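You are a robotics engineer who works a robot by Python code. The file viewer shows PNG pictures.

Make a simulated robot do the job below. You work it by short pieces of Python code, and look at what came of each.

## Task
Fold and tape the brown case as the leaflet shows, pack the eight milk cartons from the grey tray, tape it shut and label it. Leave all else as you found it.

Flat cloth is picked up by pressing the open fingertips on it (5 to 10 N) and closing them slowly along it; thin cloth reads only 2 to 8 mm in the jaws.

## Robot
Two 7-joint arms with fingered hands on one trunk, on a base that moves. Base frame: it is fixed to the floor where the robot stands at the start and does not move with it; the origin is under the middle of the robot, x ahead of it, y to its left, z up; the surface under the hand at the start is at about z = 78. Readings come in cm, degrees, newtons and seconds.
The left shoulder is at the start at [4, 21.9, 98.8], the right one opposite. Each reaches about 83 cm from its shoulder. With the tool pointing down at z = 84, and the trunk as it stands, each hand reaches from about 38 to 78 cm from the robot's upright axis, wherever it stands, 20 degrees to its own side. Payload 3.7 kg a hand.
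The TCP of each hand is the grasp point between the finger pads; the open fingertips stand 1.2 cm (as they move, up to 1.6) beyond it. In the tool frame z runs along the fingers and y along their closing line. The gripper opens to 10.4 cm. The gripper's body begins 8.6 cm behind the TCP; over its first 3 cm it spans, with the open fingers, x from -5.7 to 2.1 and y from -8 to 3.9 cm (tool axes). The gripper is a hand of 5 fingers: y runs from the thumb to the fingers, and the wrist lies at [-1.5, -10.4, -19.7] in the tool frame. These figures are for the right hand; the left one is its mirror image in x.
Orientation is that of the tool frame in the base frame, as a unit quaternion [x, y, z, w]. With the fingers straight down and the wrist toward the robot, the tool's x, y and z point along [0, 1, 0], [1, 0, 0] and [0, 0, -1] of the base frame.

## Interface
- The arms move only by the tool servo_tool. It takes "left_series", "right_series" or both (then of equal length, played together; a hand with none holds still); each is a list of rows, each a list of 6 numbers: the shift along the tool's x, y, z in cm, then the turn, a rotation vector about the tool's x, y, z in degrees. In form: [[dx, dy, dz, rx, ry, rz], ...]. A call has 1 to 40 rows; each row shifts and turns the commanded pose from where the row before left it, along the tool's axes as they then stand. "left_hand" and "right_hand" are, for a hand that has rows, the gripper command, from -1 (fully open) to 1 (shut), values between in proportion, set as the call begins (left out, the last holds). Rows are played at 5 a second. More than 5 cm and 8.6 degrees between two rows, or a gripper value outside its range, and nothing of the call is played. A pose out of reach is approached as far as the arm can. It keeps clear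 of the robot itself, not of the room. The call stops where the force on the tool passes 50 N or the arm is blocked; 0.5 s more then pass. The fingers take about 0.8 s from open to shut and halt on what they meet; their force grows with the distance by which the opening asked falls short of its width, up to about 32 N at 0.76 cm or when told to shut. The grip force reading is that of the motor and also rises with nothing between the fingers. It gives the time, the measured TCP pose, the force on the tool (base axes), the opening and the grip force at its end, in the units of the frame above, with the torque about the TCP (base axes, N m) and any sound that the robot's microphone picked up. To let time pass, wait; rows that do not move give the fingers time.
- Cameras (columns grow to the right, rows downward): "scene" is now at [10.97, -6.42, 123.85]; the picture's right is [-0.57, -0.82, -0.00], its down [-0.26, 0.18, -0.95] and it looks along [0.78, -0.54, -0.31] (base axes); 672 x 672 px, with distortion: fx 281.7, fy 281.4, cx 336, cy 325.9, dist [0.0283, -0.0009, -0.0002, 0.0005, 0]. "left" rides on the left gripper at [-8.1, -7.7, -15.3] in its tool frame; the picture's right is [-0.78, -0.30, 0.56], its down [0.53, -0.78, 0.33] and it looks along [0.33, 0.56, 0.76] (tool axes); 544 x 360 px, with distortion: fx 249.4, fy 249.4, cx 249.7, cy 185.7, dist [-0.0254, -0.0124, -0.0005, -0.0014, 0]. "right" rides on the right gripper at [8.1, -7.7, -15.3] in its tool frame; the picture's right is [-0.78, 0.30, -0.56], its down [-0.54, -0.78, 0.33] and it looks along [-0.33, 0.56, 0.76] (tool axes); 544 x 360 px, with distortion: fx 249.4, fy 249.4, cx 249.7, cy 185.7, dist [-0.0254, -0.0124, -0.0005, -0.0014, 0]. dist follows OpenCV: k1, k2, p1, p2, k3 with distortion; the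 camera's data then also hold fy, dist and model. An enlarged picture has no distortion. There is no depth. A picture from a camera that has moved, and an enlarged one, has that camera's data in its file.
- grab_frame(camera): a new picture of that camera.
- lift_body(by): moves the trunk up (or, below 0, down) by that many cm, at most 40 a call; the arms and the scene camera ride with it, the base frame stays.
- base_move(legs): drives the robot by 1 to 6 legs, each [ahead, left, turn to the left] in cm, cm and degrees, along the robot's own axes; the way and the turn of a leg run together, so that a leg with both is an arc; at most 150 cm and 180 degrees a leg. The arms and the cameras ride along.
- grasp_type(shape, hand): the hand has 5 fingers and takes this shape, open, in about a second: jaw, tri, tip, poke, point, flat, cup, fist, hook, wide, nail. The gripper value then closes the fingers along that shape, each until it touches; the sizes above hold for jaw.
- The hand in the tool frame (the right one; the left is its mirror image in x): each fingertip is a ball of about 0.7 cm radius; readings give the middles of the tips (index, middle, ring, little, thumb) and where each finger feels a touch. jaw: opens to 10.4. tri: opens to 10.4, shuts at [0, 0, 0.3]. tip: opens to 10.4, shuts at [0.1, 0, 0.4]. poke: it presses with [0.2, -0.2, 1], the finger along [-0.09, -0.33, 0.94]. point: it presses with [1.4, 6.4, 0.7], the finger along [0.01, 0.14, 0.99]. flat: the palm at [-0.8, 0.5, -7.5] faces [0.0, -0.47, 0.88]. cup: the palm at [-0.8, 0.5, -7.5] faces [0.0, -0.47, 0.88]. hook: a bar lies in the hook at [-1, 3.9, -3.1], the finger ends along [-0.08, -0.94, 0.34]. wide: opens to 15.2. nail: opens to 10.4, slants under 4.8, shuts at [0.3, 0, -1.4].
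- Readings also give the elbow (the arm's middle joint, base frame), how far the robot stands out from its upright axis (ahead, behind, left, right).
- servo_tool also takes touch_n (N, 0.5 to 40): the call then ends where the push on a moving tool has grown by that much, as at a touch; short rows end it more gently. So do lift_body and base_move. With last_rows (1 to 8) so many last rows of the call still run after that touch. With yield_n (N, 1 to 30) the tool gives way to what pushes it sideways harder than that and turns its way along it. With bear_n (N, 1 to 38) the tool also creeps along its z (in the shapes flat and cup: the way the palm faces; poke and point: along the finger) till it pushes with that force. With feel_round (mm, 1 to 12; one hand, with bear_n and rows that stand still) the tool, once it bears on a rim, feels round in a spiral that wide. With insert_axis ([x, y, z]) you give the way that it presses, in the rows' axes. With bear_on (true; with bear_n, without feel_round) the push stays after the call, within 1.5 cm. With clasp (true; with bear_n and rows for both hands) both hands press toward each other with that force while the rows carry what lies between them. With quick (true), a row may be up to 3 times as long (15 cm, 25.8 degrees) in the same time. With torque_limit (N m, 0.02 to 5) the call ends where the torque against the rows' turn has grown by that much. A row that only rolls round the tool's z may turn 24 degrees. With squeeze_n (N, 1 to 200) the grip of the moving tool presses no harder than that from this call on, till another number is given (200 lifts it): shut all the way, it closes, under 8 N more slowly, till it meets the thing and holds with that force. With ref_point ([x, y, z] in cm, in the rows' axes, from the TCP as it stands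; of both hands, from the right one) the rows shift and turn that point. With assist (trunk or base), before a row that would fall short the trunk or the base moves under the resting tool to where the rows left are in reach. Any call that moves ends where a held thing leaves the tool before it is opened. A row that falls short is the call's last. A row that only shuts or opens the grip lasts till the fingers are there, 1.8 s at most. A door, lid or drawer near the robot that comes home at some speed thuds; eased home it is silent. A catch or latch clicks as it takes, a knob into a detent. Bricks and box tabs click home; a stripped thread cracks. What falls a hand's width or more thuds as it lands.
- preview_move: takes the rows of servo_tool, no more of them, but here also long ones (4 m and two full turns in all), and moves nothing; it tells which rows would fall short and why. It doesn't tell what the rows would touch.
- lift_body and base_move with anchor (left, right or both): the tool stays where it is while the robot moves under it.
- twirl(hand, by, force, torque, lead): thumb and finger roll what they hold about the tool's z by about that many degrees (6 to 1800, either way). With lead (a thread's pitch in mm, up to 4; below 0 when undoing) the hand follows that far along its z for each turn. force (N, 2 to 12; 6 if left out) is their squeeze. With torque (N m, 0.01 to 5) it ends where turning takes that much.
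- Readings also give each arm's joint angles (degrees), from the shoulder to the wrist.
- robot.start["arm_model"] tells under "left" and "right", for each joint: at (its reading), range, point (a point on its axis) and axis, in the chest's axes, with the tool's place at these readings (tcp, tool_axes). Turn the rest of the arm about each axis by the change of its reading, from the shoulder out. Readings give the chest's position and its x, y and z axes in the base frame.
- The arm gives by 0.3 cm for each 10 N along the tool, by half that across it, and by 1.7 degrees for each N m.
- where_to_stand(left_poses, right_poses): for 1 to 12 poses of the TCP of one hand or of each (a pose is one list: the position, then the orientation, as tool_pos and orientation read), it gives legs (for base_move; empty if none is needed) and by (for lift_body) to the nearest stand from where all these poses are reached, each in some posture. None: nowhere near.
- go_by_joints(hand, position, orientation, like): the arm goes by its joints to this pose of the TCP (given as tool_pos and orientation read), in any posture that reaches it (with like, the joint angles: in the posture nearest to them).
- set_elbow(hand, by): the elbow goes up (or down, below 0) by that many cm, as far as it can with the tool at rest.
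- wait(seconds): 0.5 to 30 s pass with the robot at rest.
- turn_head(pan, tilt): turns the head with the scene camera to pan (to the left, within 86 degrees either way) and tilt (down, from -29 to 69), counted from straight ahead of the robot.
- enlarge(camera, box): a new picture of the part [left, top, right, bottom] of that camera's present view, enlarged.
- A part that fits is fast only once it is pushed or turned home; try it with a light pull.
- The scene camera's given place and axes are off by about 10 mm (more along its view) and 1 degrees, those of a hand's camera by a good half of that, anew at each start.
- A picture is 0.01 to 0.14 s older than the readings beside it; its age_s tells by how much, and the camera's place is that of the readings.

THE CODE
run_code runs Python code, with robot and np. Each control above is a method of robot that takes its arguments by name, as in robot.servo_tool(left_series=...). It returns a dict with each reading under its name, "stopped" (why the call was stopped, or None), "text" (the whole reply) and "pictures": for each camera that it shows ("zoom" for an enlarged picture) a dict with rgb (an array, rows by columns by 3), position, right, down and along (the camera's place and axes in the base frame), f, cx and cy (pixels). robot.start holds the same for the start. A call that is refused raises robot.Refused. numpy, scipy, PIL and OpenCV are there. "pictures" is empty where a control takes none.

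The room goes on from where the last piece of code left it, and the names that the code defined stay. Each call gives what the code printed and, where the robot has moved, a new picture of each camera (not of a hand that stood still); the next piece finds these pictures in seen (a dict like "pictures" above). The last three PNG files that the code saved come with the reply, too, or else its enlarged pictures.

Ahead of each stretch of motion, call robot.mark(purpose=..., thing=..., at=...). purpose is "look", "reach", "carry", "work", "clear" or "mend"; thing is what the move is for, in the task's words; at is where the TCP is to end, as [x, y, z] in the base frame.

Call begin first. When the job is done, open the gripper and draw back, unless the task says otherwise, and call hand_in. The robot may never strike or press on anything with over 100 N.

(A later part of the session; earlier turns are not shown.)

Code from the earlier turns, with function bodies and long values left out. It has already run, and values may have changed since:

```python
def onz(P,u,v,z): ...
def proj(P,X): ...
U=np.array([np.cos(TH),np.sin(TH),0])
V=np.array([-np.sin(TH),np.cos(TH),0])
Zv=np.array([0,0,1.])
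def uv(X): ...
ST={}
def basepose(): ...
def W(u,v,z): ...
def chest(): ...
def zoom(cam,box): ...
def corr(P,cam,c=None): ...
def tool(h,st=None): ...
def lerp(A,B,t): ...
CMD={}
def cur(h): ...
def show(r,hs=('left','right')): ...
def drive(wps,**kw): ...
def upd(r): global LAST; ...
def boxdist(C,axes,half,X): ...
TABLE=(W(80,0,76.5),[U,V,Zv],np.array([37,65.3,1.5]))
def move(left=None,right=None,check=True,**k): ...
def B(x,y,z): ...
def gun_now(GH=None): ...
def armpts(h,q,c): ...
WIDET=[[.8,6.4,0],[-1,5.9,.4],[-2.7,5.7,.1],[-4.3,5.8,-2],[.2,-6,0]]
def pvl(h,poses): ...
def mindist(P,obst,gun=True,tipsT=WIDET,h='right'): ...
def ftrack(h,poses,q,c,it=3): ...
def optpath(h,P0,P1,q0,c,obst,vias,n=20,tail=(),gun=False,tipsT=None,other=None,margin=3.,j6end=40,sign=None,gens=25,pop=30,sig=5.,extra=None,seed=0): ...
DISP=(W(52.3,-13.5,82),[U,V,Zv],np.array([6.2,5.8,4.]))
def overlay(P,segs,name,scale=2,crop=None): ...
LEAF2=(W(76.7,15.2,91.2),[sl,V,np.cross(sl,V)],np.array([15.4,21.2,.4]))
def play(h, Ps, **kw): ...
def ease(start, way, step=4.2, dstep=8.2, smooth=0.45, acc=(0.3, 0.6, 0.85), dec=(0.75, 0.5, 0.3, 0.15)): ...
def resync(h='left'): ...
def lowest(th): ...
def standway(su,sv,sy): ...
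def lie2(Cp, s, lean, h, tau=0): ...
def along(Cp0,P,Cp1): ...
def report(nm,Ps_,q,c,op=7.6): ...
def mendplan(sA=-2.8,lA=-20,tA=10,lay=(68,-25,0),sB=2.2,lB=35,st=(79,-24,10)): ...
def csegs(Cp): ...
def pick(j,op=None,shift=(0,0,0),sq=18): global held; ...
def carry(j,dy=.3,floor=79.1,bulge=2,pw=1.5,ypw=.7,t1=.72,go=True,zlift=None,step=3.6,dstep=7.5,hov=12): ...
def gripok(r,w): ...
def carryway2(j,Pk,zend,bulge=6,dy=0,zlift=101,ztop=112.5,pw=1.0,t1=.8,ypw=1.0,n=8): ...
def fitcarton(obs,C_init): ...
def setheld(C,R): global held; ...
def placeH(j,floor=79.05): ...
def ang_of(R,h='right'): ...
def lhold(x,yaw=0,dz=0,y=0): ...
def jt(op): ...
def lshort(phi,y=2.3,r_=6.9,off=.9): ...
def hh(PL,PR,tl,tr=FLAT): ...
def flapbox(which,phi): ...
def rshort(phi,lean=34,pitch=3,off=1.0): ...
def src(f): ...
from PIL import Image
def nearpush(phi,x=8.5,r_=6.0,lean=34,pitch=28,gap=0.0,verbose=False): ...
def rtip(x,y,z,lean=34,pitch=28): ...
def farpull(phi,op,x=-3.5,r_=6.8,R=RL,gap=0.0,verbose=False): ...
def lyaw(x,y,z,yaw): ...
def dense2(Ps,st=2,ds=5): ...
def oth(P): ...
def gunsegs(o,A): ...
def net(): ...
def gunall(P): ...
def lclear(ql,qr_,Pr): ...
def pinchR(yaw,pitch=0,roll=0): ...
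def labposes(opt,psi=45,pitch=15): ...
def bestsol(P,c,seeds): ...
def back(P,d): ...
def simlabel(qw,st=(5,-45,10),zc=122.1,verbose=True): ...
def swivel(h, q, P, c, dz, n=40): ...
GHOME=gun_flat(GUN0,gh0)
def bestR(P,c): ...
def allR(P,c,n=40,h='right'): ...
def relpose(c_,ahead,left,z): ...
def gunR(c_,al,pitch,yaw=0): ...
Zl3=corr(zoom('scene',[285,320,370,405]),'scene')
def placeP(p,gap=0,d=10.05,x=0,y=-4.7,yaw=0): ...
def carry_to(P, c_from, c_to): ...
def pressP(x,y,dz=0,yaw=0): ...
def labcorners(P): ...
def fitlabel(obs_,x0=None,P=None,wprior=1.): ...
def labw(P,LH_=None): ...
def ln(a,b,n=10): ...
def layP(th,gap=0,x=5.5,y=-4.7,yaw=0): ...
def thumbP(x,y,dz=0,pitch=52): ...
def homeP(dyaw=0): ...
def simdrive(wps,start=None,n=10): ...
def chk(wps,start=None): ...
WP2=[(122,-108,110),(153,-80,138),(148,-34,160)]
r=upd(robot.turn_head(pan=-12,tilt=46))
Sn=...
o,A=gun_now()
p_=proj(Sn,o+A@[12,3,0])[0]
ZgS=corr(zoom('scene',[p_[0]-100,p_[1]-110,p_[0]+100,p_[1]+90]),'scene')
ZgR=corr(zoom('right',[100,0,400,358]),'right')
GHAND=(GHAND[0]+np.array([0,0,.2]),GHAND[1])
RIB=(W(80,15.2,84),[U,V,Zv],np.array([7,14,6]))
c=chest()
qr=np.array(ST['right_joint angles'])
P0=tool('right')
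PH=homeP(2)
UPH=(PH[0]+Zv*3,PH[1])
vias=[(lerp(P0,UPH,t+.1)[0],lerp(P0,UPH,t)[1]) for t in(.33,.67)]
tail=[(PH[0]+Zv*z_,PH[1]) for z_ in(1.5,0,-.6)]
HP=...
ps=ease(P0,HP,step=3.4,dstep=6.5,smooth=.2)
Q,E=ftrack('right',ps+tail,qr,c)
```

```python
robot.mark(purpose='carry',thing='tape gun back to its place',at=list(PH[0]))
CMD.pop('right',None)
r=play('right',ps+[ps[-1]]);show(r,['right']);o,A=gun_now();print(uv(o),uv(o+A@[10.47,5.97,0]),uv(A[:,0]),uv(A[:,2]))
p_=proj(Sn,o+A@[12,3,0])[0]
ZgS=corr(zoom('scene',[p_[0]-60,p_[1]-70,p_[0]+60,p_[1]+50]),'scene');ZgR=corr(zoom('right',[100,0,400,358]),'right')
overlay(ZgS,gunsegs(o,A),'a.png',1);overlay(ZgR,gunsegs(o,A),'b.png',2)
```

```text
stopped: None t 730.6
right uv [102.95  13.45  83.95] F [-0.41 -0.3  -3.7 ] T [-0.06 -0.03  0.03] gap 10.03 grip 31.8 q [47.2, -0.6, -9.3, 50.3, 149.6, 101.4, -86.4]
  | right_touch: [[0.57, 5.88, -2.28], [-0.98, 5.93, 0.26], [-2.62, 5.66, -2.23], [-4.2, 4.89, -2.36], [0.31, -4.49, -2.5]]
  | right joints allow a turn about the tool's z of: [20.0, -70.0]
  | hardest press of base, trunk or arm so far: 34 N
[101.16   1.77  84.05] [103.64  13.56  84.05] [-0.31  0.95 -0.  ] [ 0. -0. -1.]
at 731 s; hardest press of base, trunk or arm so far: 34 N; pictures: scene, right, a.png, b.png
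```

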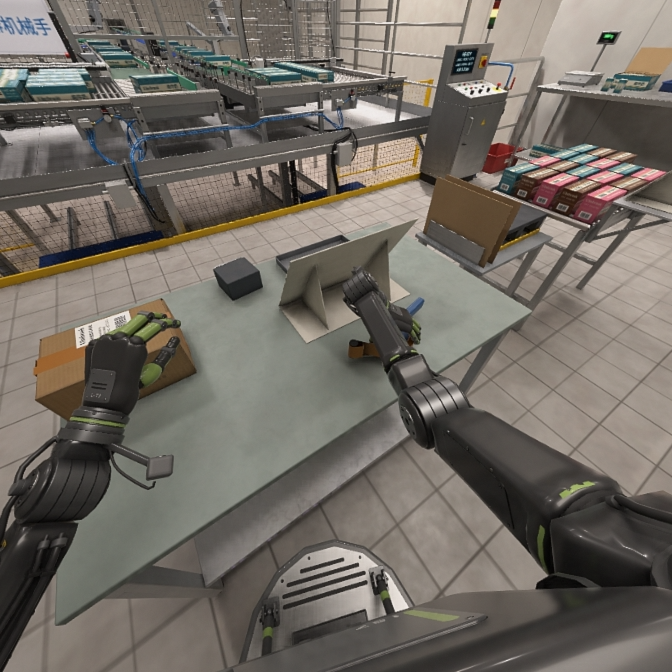

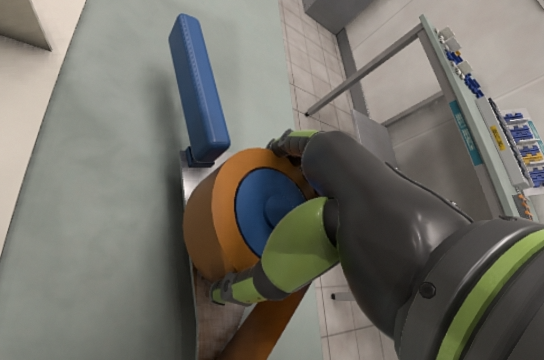

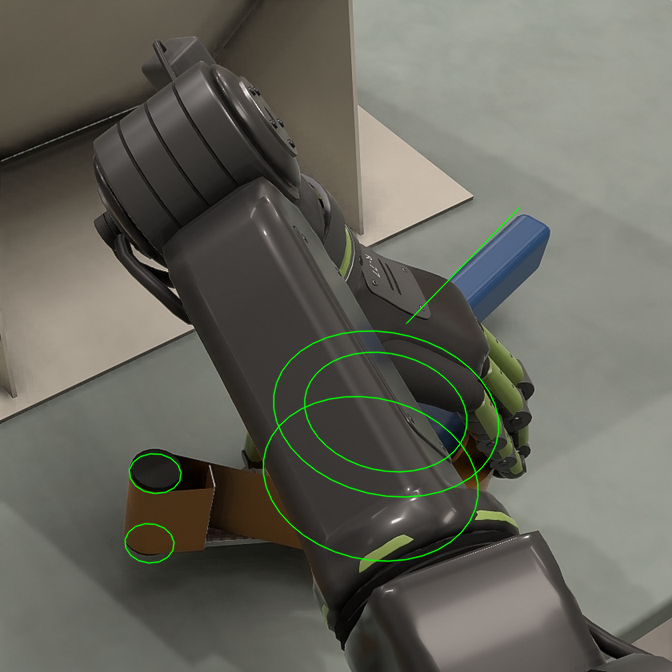

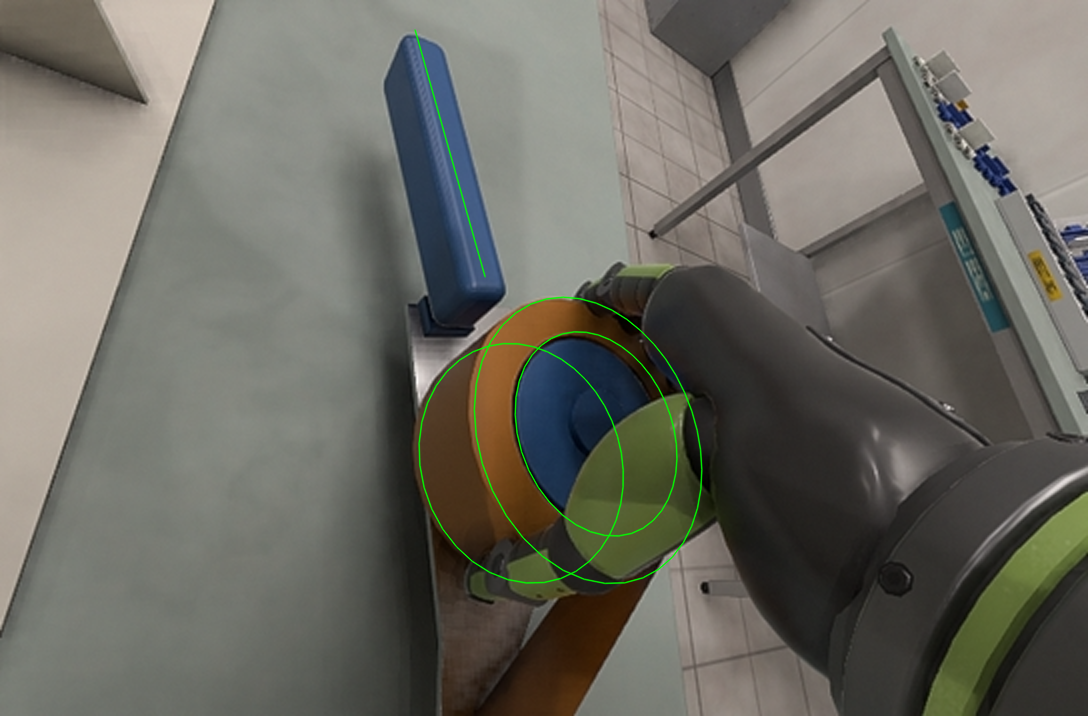

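```python
r=move(right=[(PH[0]-Zv*.8,PH[1])],step=.5,touch_n=3.5)
o,A=gun_now();print(uv(o),uv(o+A@[10.47,5.97,0]),uv(A[:,2]),r['right_wrist_force'],r['right_torque'])
```

```text
stopped: stopped in row 8 (right hand): the force on the tool changed by as much as was asked; the commanded pose now lies on the row's line, as far along as the tool got t 732.7
right uv [102.86  13.21  81.03] F [-0.37  1.04 -1.6 ] T [ 0.05 -0.02  0.01] gap 10.03 grip 31.6 q [47.1, -1.4, -8.8, 44.8, 148.8, 96.6, -83.5]
  | right_touch: [[0.57, 5.87, -2.27], [-1.01, 5.98, 0.29], [-2.68, 5.64, -2.28], [-4.17, 4.9, -2.19], [0.28, -4.48, -2.53]]
  | right joints allow a turn about the tool's z of: [10.0, -70.0]
  | hardest press of base, trunk or arm so far: 34 N
  | stopped in row 8 (right hand): the force on the tool changed by as much as was asked; the commanded pose now lies on the row's line, as far along as the tool got
   right 8 rows; off target [-0.15 -0.16  1.03] 0.29
[101.09   1.53  81.09] [103.55  13.32  81.13] [ 0.  0. -1.] [0.1, 1.1, -1.6] [0.04, -0.04, 0.01]
at 733 s; hardest press of base, trunk or arm so far: 34 N; pictures: scene, right
```

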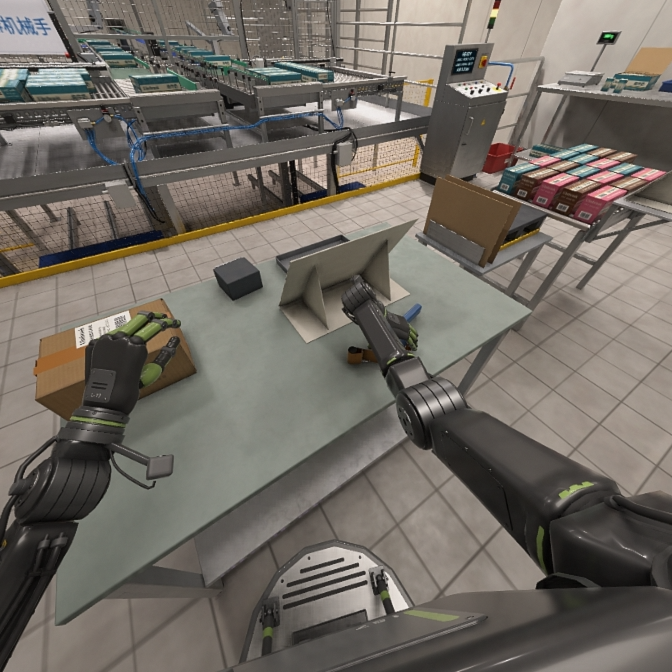

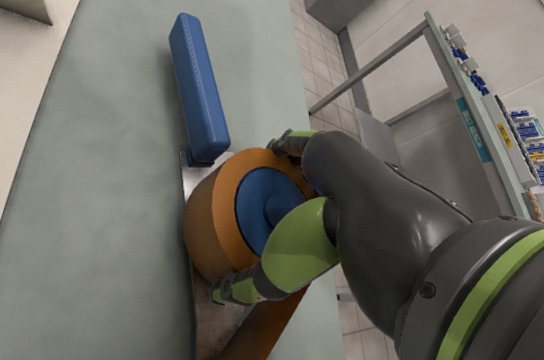

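```python
P0=cur('right')
robot.mark(purpose='clear',thing='tape gun: let go and draw back',at=list(W(112,8,104)))
r=upd(robot.servo_tool(right_series=[[0]*6],right_hand=-0.85));show(r,['right']);print(ST['right_fingertips'])
if not r.get('right_touch'):
    CMD.pop('right',None);P0=tool('right');c=chest()
    Pend=(W(110,8,106),lerp(HP[-1],HP[0],.6)[1])
    ps=ease(P0,[(P0[0]+Zv*6,P0[1]),(HP[8][0]+U*2+Zv*2,HP[9][1]),Pend],step=3.6,dstep=7,smooth=.3);Q,E=ftrack('right',ps,ST['right_joint angles'],c);print(len(ps),Q[-1].round(),Q[:,5].max().round(),E.max())
    GUNH=(GHOME[0]+GHOME[1]@[10.47,5.97,0],[U,V,Zv],np.array([3.8,3.8,2.9]))
    print(np.array([mindist(P,[LEAF2,RIB,TABLE],False,WIDET)[0] for P in ps]).min(0).round(1),[uv(P[0]).round(1).tolist() for P in ps[:4]])
    if 'every row' in pvl('right',ps):
        r=play('right',ps);show(r,['right'])
```

```text
stopped: None t 734.9
right uv [102.88  13.2   81.02] F [-0.34  0.5   0.  ] T [ 0.05  0.02 -0.03] gap 14.15 grip 0.1 q [47.1, -1.3, -8.5, 45.0, 149.1, 96.5, -83.7]
  | left_mean force: [0.01, 0.13, -0.07]
  | right_mean force: [-0.18, -0.01, -0.44]
  | right joints allow a turn about the tool's z of: [10.0, -70.0]
  | hardest press of base, trunk or arm so far: 34 N
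[[0.55, 7.62, -0.95], [-1.08, 7.85, -0.79], [-2.66, 7.79, -1.2], [-4.44, 7.45, -3.29], [-0.04, -7.72, -0.96]]
15 [ 20.  18. -32. 126. 131.  97. -91.] 106.0 4.3309516092961115e-06
[5.5 7.4 2.8] [[102.9, 13.2, 82.0], [102.9, 13.2, 84.0], [102.9, 13.0, 86.7], [102.8, 12.5, 88.9]]
15 every row is in reach
stopped: None t 738.4
right uv [110.23   8.06 106.17] F [ 0.04 -0.09 -0.6 ] T [-0.01  0.02 -0.03] gap 14.15 grip 0.1 q [18.5, 15.7, -29.3, 126.3, 128.9, 94.9, -93.1]
  | right joints allow a turn about the tool's z of: [60.0, -80.0]
  | hardest press of base, trunk or arm so far: 34 N
at 738 s; hardest press of base, trunk or arm so far: 34 N; pictures: scene, right
```

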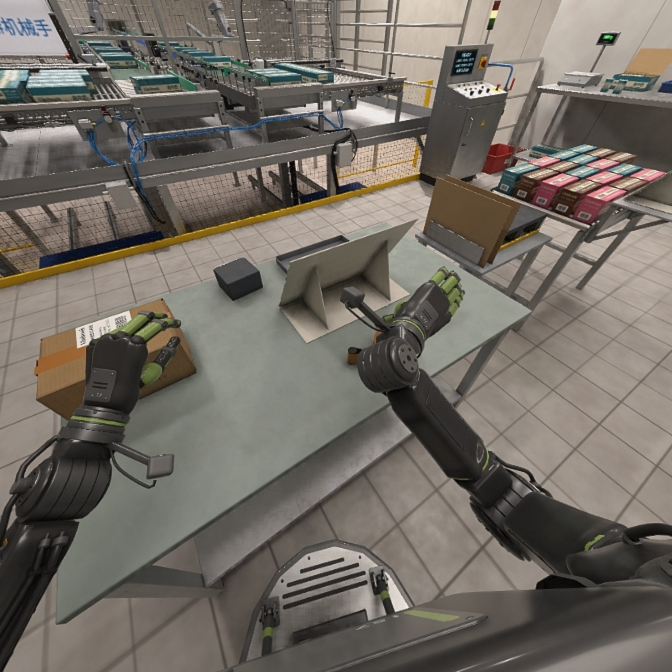

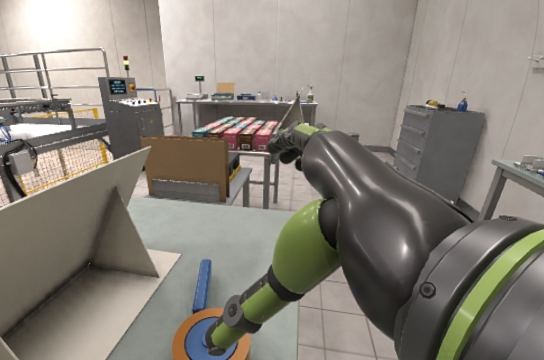

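```python
robot.mark(purpose='clear',thing='table: both hands open and back',at=list(tool('right')[0]-chest()[1][:,0]*18))
r=upd(robot.servo_tool(left_series=[[0]*6],left_hand=-1))
r=upd(robot.base_move(legs=[[-18,0,0]]));CMD.clear();show(r);print(basepose())
Sn=corr(robot.grab_frame(camera='scene')['pictures']['scene'],'scene')
def bsegs(o,zs=(-1,1)):
    C,ax,hf=o;ax=np.array(ax);return [[C+ax[0]*hf[0]*a+ax[1]*hf[1]*b+ax[2]*hf[2]*s_ for a,b in((1,1),(1,-1),(-1,-1),(-1,1),(1,1))] for s_ in zs]
p_=proj(Sn,W(85,5,82))[0];Zf=corr(zoom('scene',[p_[0]-110,p_[1]-110,p_[0]+110,p_[1]+110]),'scene')
overlay(Zf,gunsegs(*GHOME)+bsegs(DISP,(1,))+bsegs(LEAF2,(1,)),'a.png',1)
PRr=corr(robot.grab_frame(camera='right')['pictures']['right'],'right');overlay(PRr,gunsegs(*GHOME),'b.png',2)
PLl=corr(robot.grab_frame(camera='left')['pictures']['left'],'left')
p_=proj(Sn,B(0,0,86))[0];Zc=corr(zoom('scene',[max(0,p_[0]-80),p_[1]-80,max(0,p_[0]-80)+160,p_[1]+80]),'scene');Image.fromarray(Zc['rgb']).save('c.png')
```

```text
stopped: None t 741.8
left uv [114.27 -39.56 107.93] F [ 0.32  0.26 -0.2 ] T [-0.03  0.03  0.01] gap 10.2 grip 0.1 q [-6.5, 33.4, -8.7, 128.9, -27.4, -9.3, 58.9]
right uv [127.27   1.85 106.09] F [-0.11 -0.71  0.4 ] T [ 0.02 -0.01  0.  ] gap 14.15 grip 0.1 q [18.5, 15.8, -29.3, 126.4, 128.9, 95.0, -93.1]
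  | hardest press of base, trunk or arm so far: 34 N
[165.81 -39.54 160.2 ]
at 742 s; hardest press of base, trunk or arm so far: 34 N; pictures: scene, right, left, a.png, b.png, c.png
```

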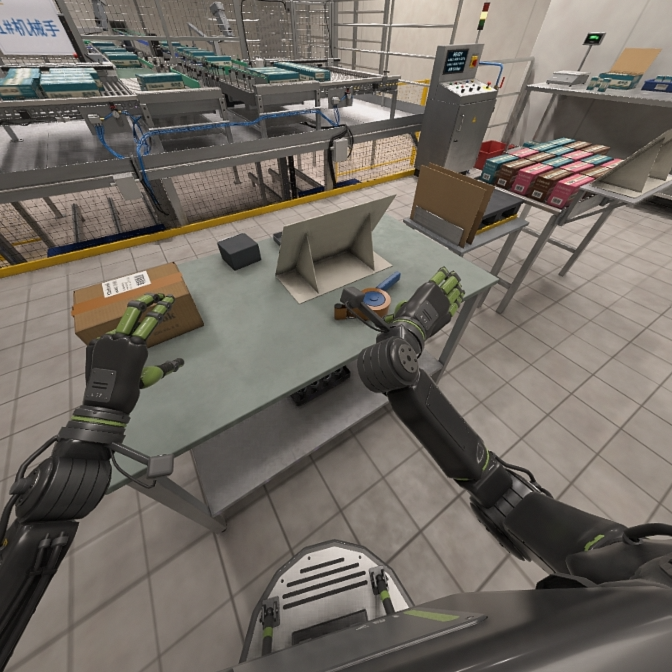

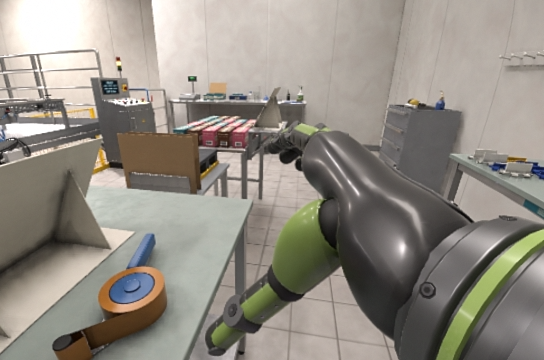

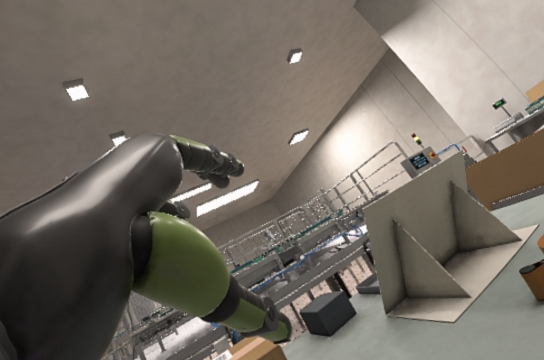

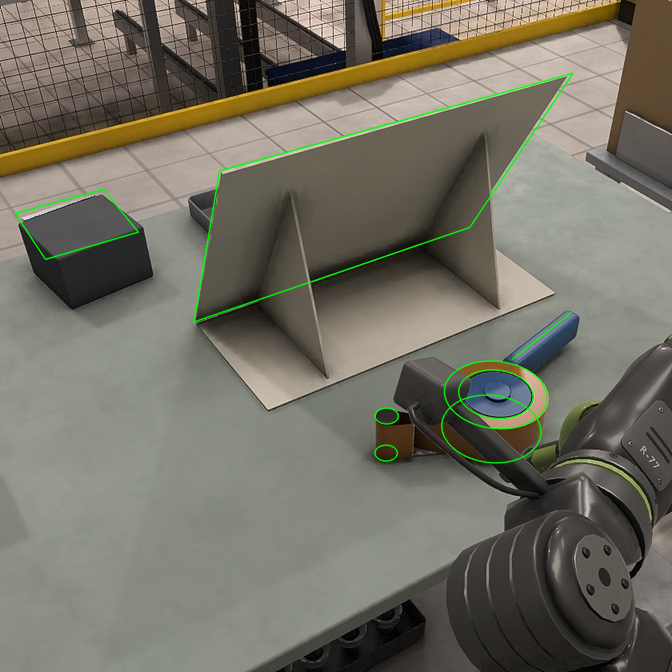

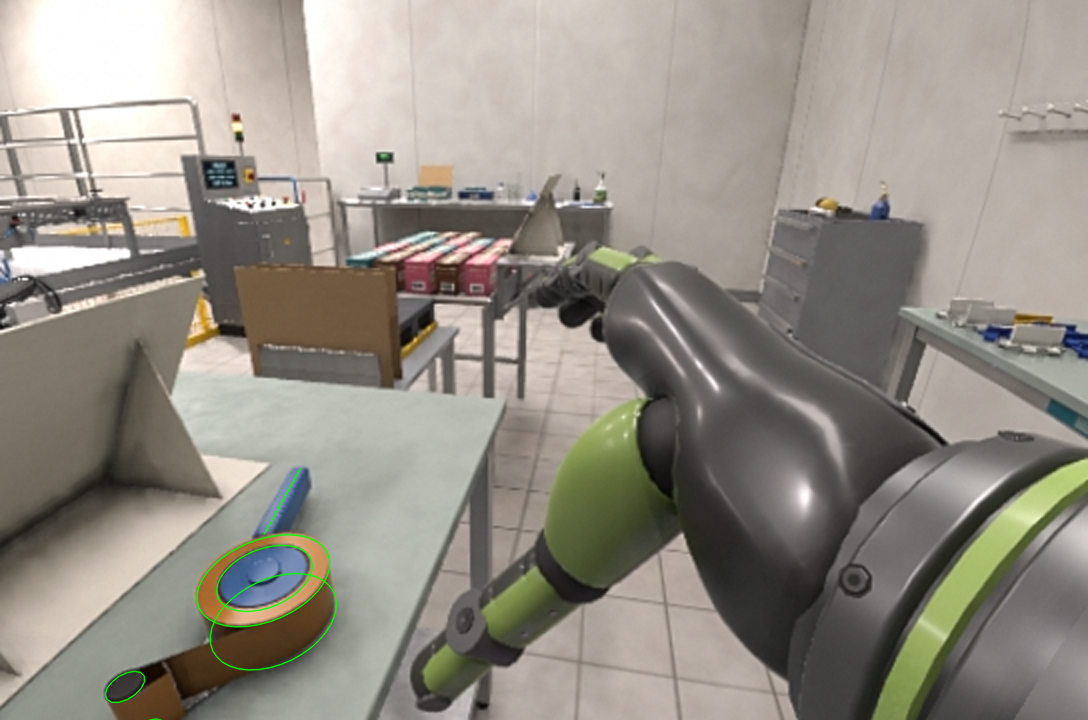

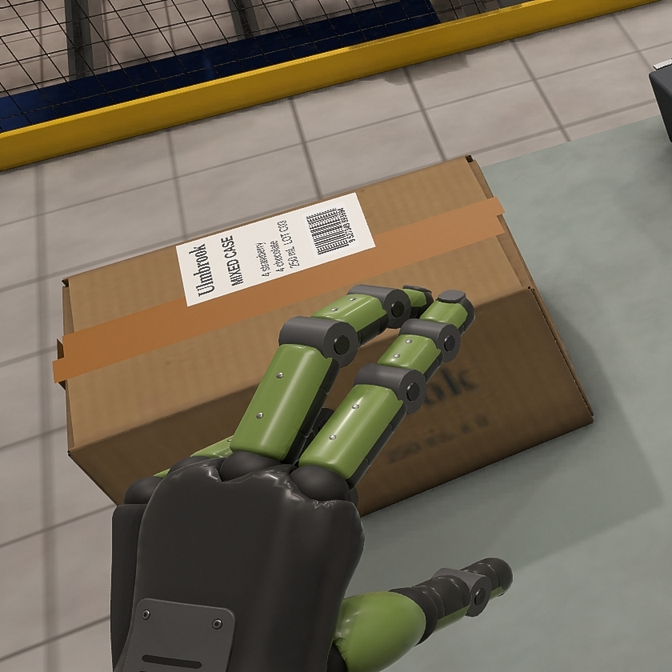

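```python
S0=corr(robot.start['pictures']['scene'],'scene')
# present places, measured in the last near-side pictures, drawn into the start picture
dtop=[onz(Zl3,u,v,85.4) for u,v in((210,95),(555,154),(497,424),(113,357),(210,95))]
overlay(S0,[dtop]+bsegs(LEAF2,(1,))+gunsegs(*GHOME),'a.png',2)
print(ST['left_finger_gap'], ST['right_finger_gap'])
```

```text
10.2 14.15
at 742 s; hardest press of base, trunk or arm so far: 34 N; pictures: a.png
```

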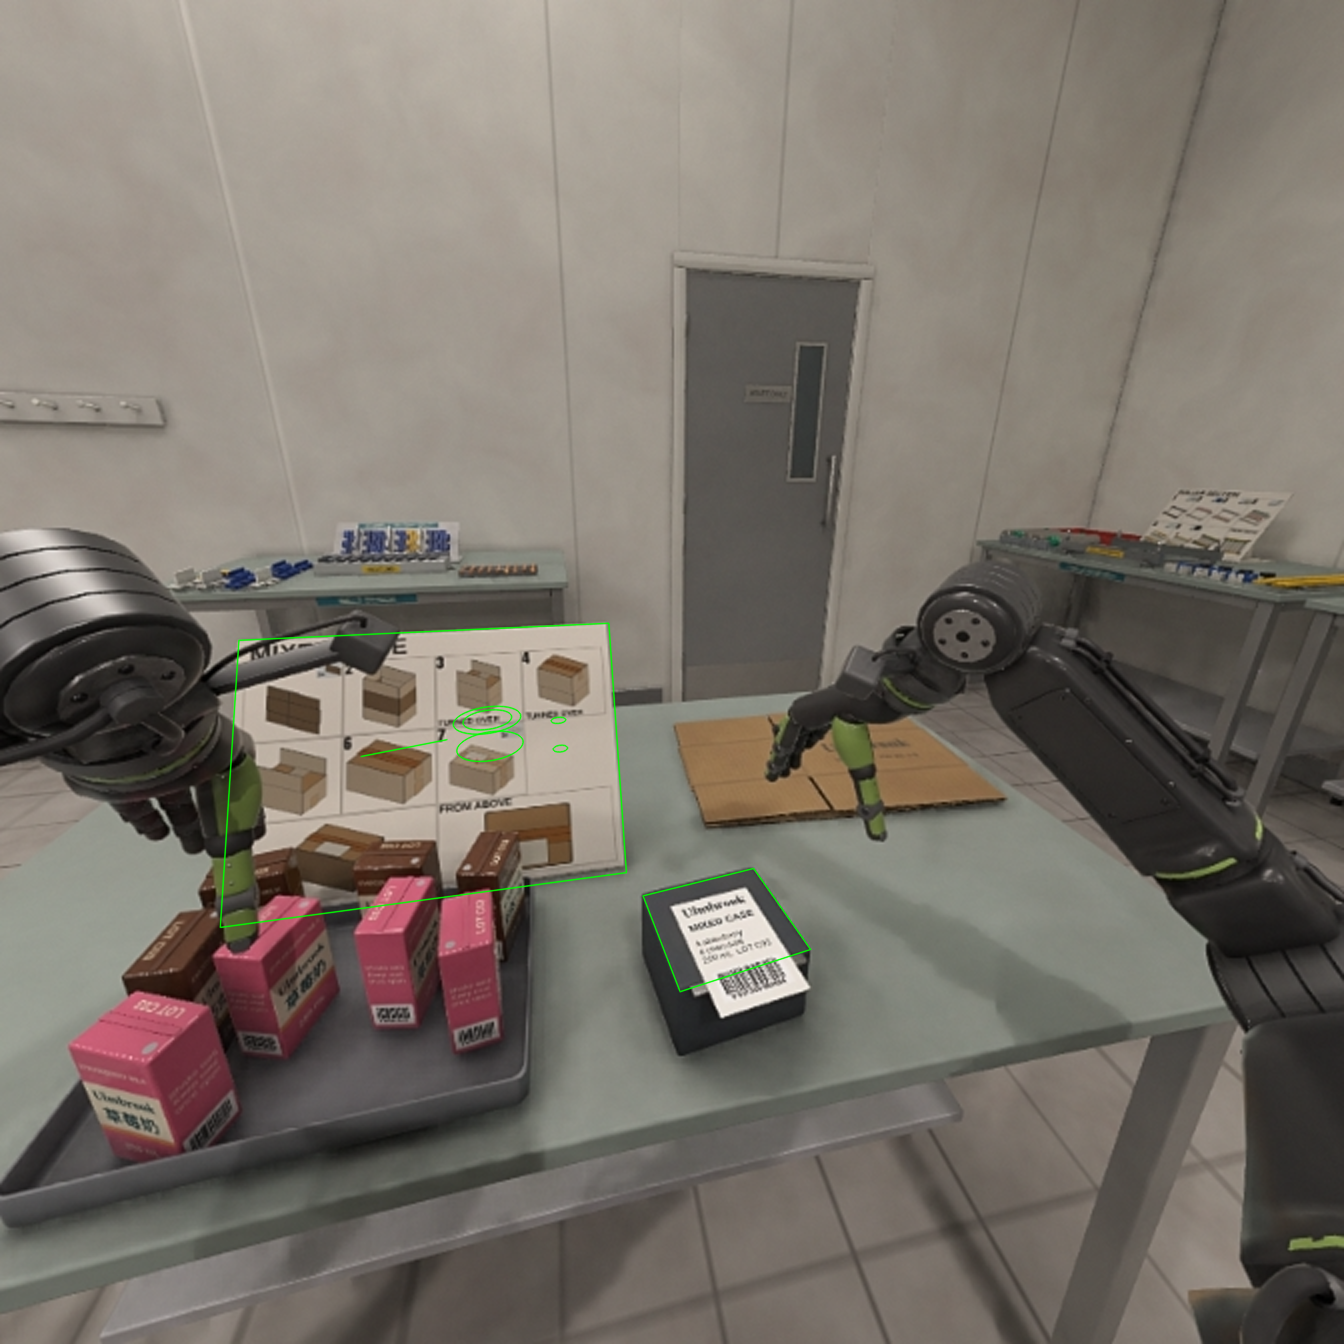

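Request:
hand_in()

```text
Handed in.
```

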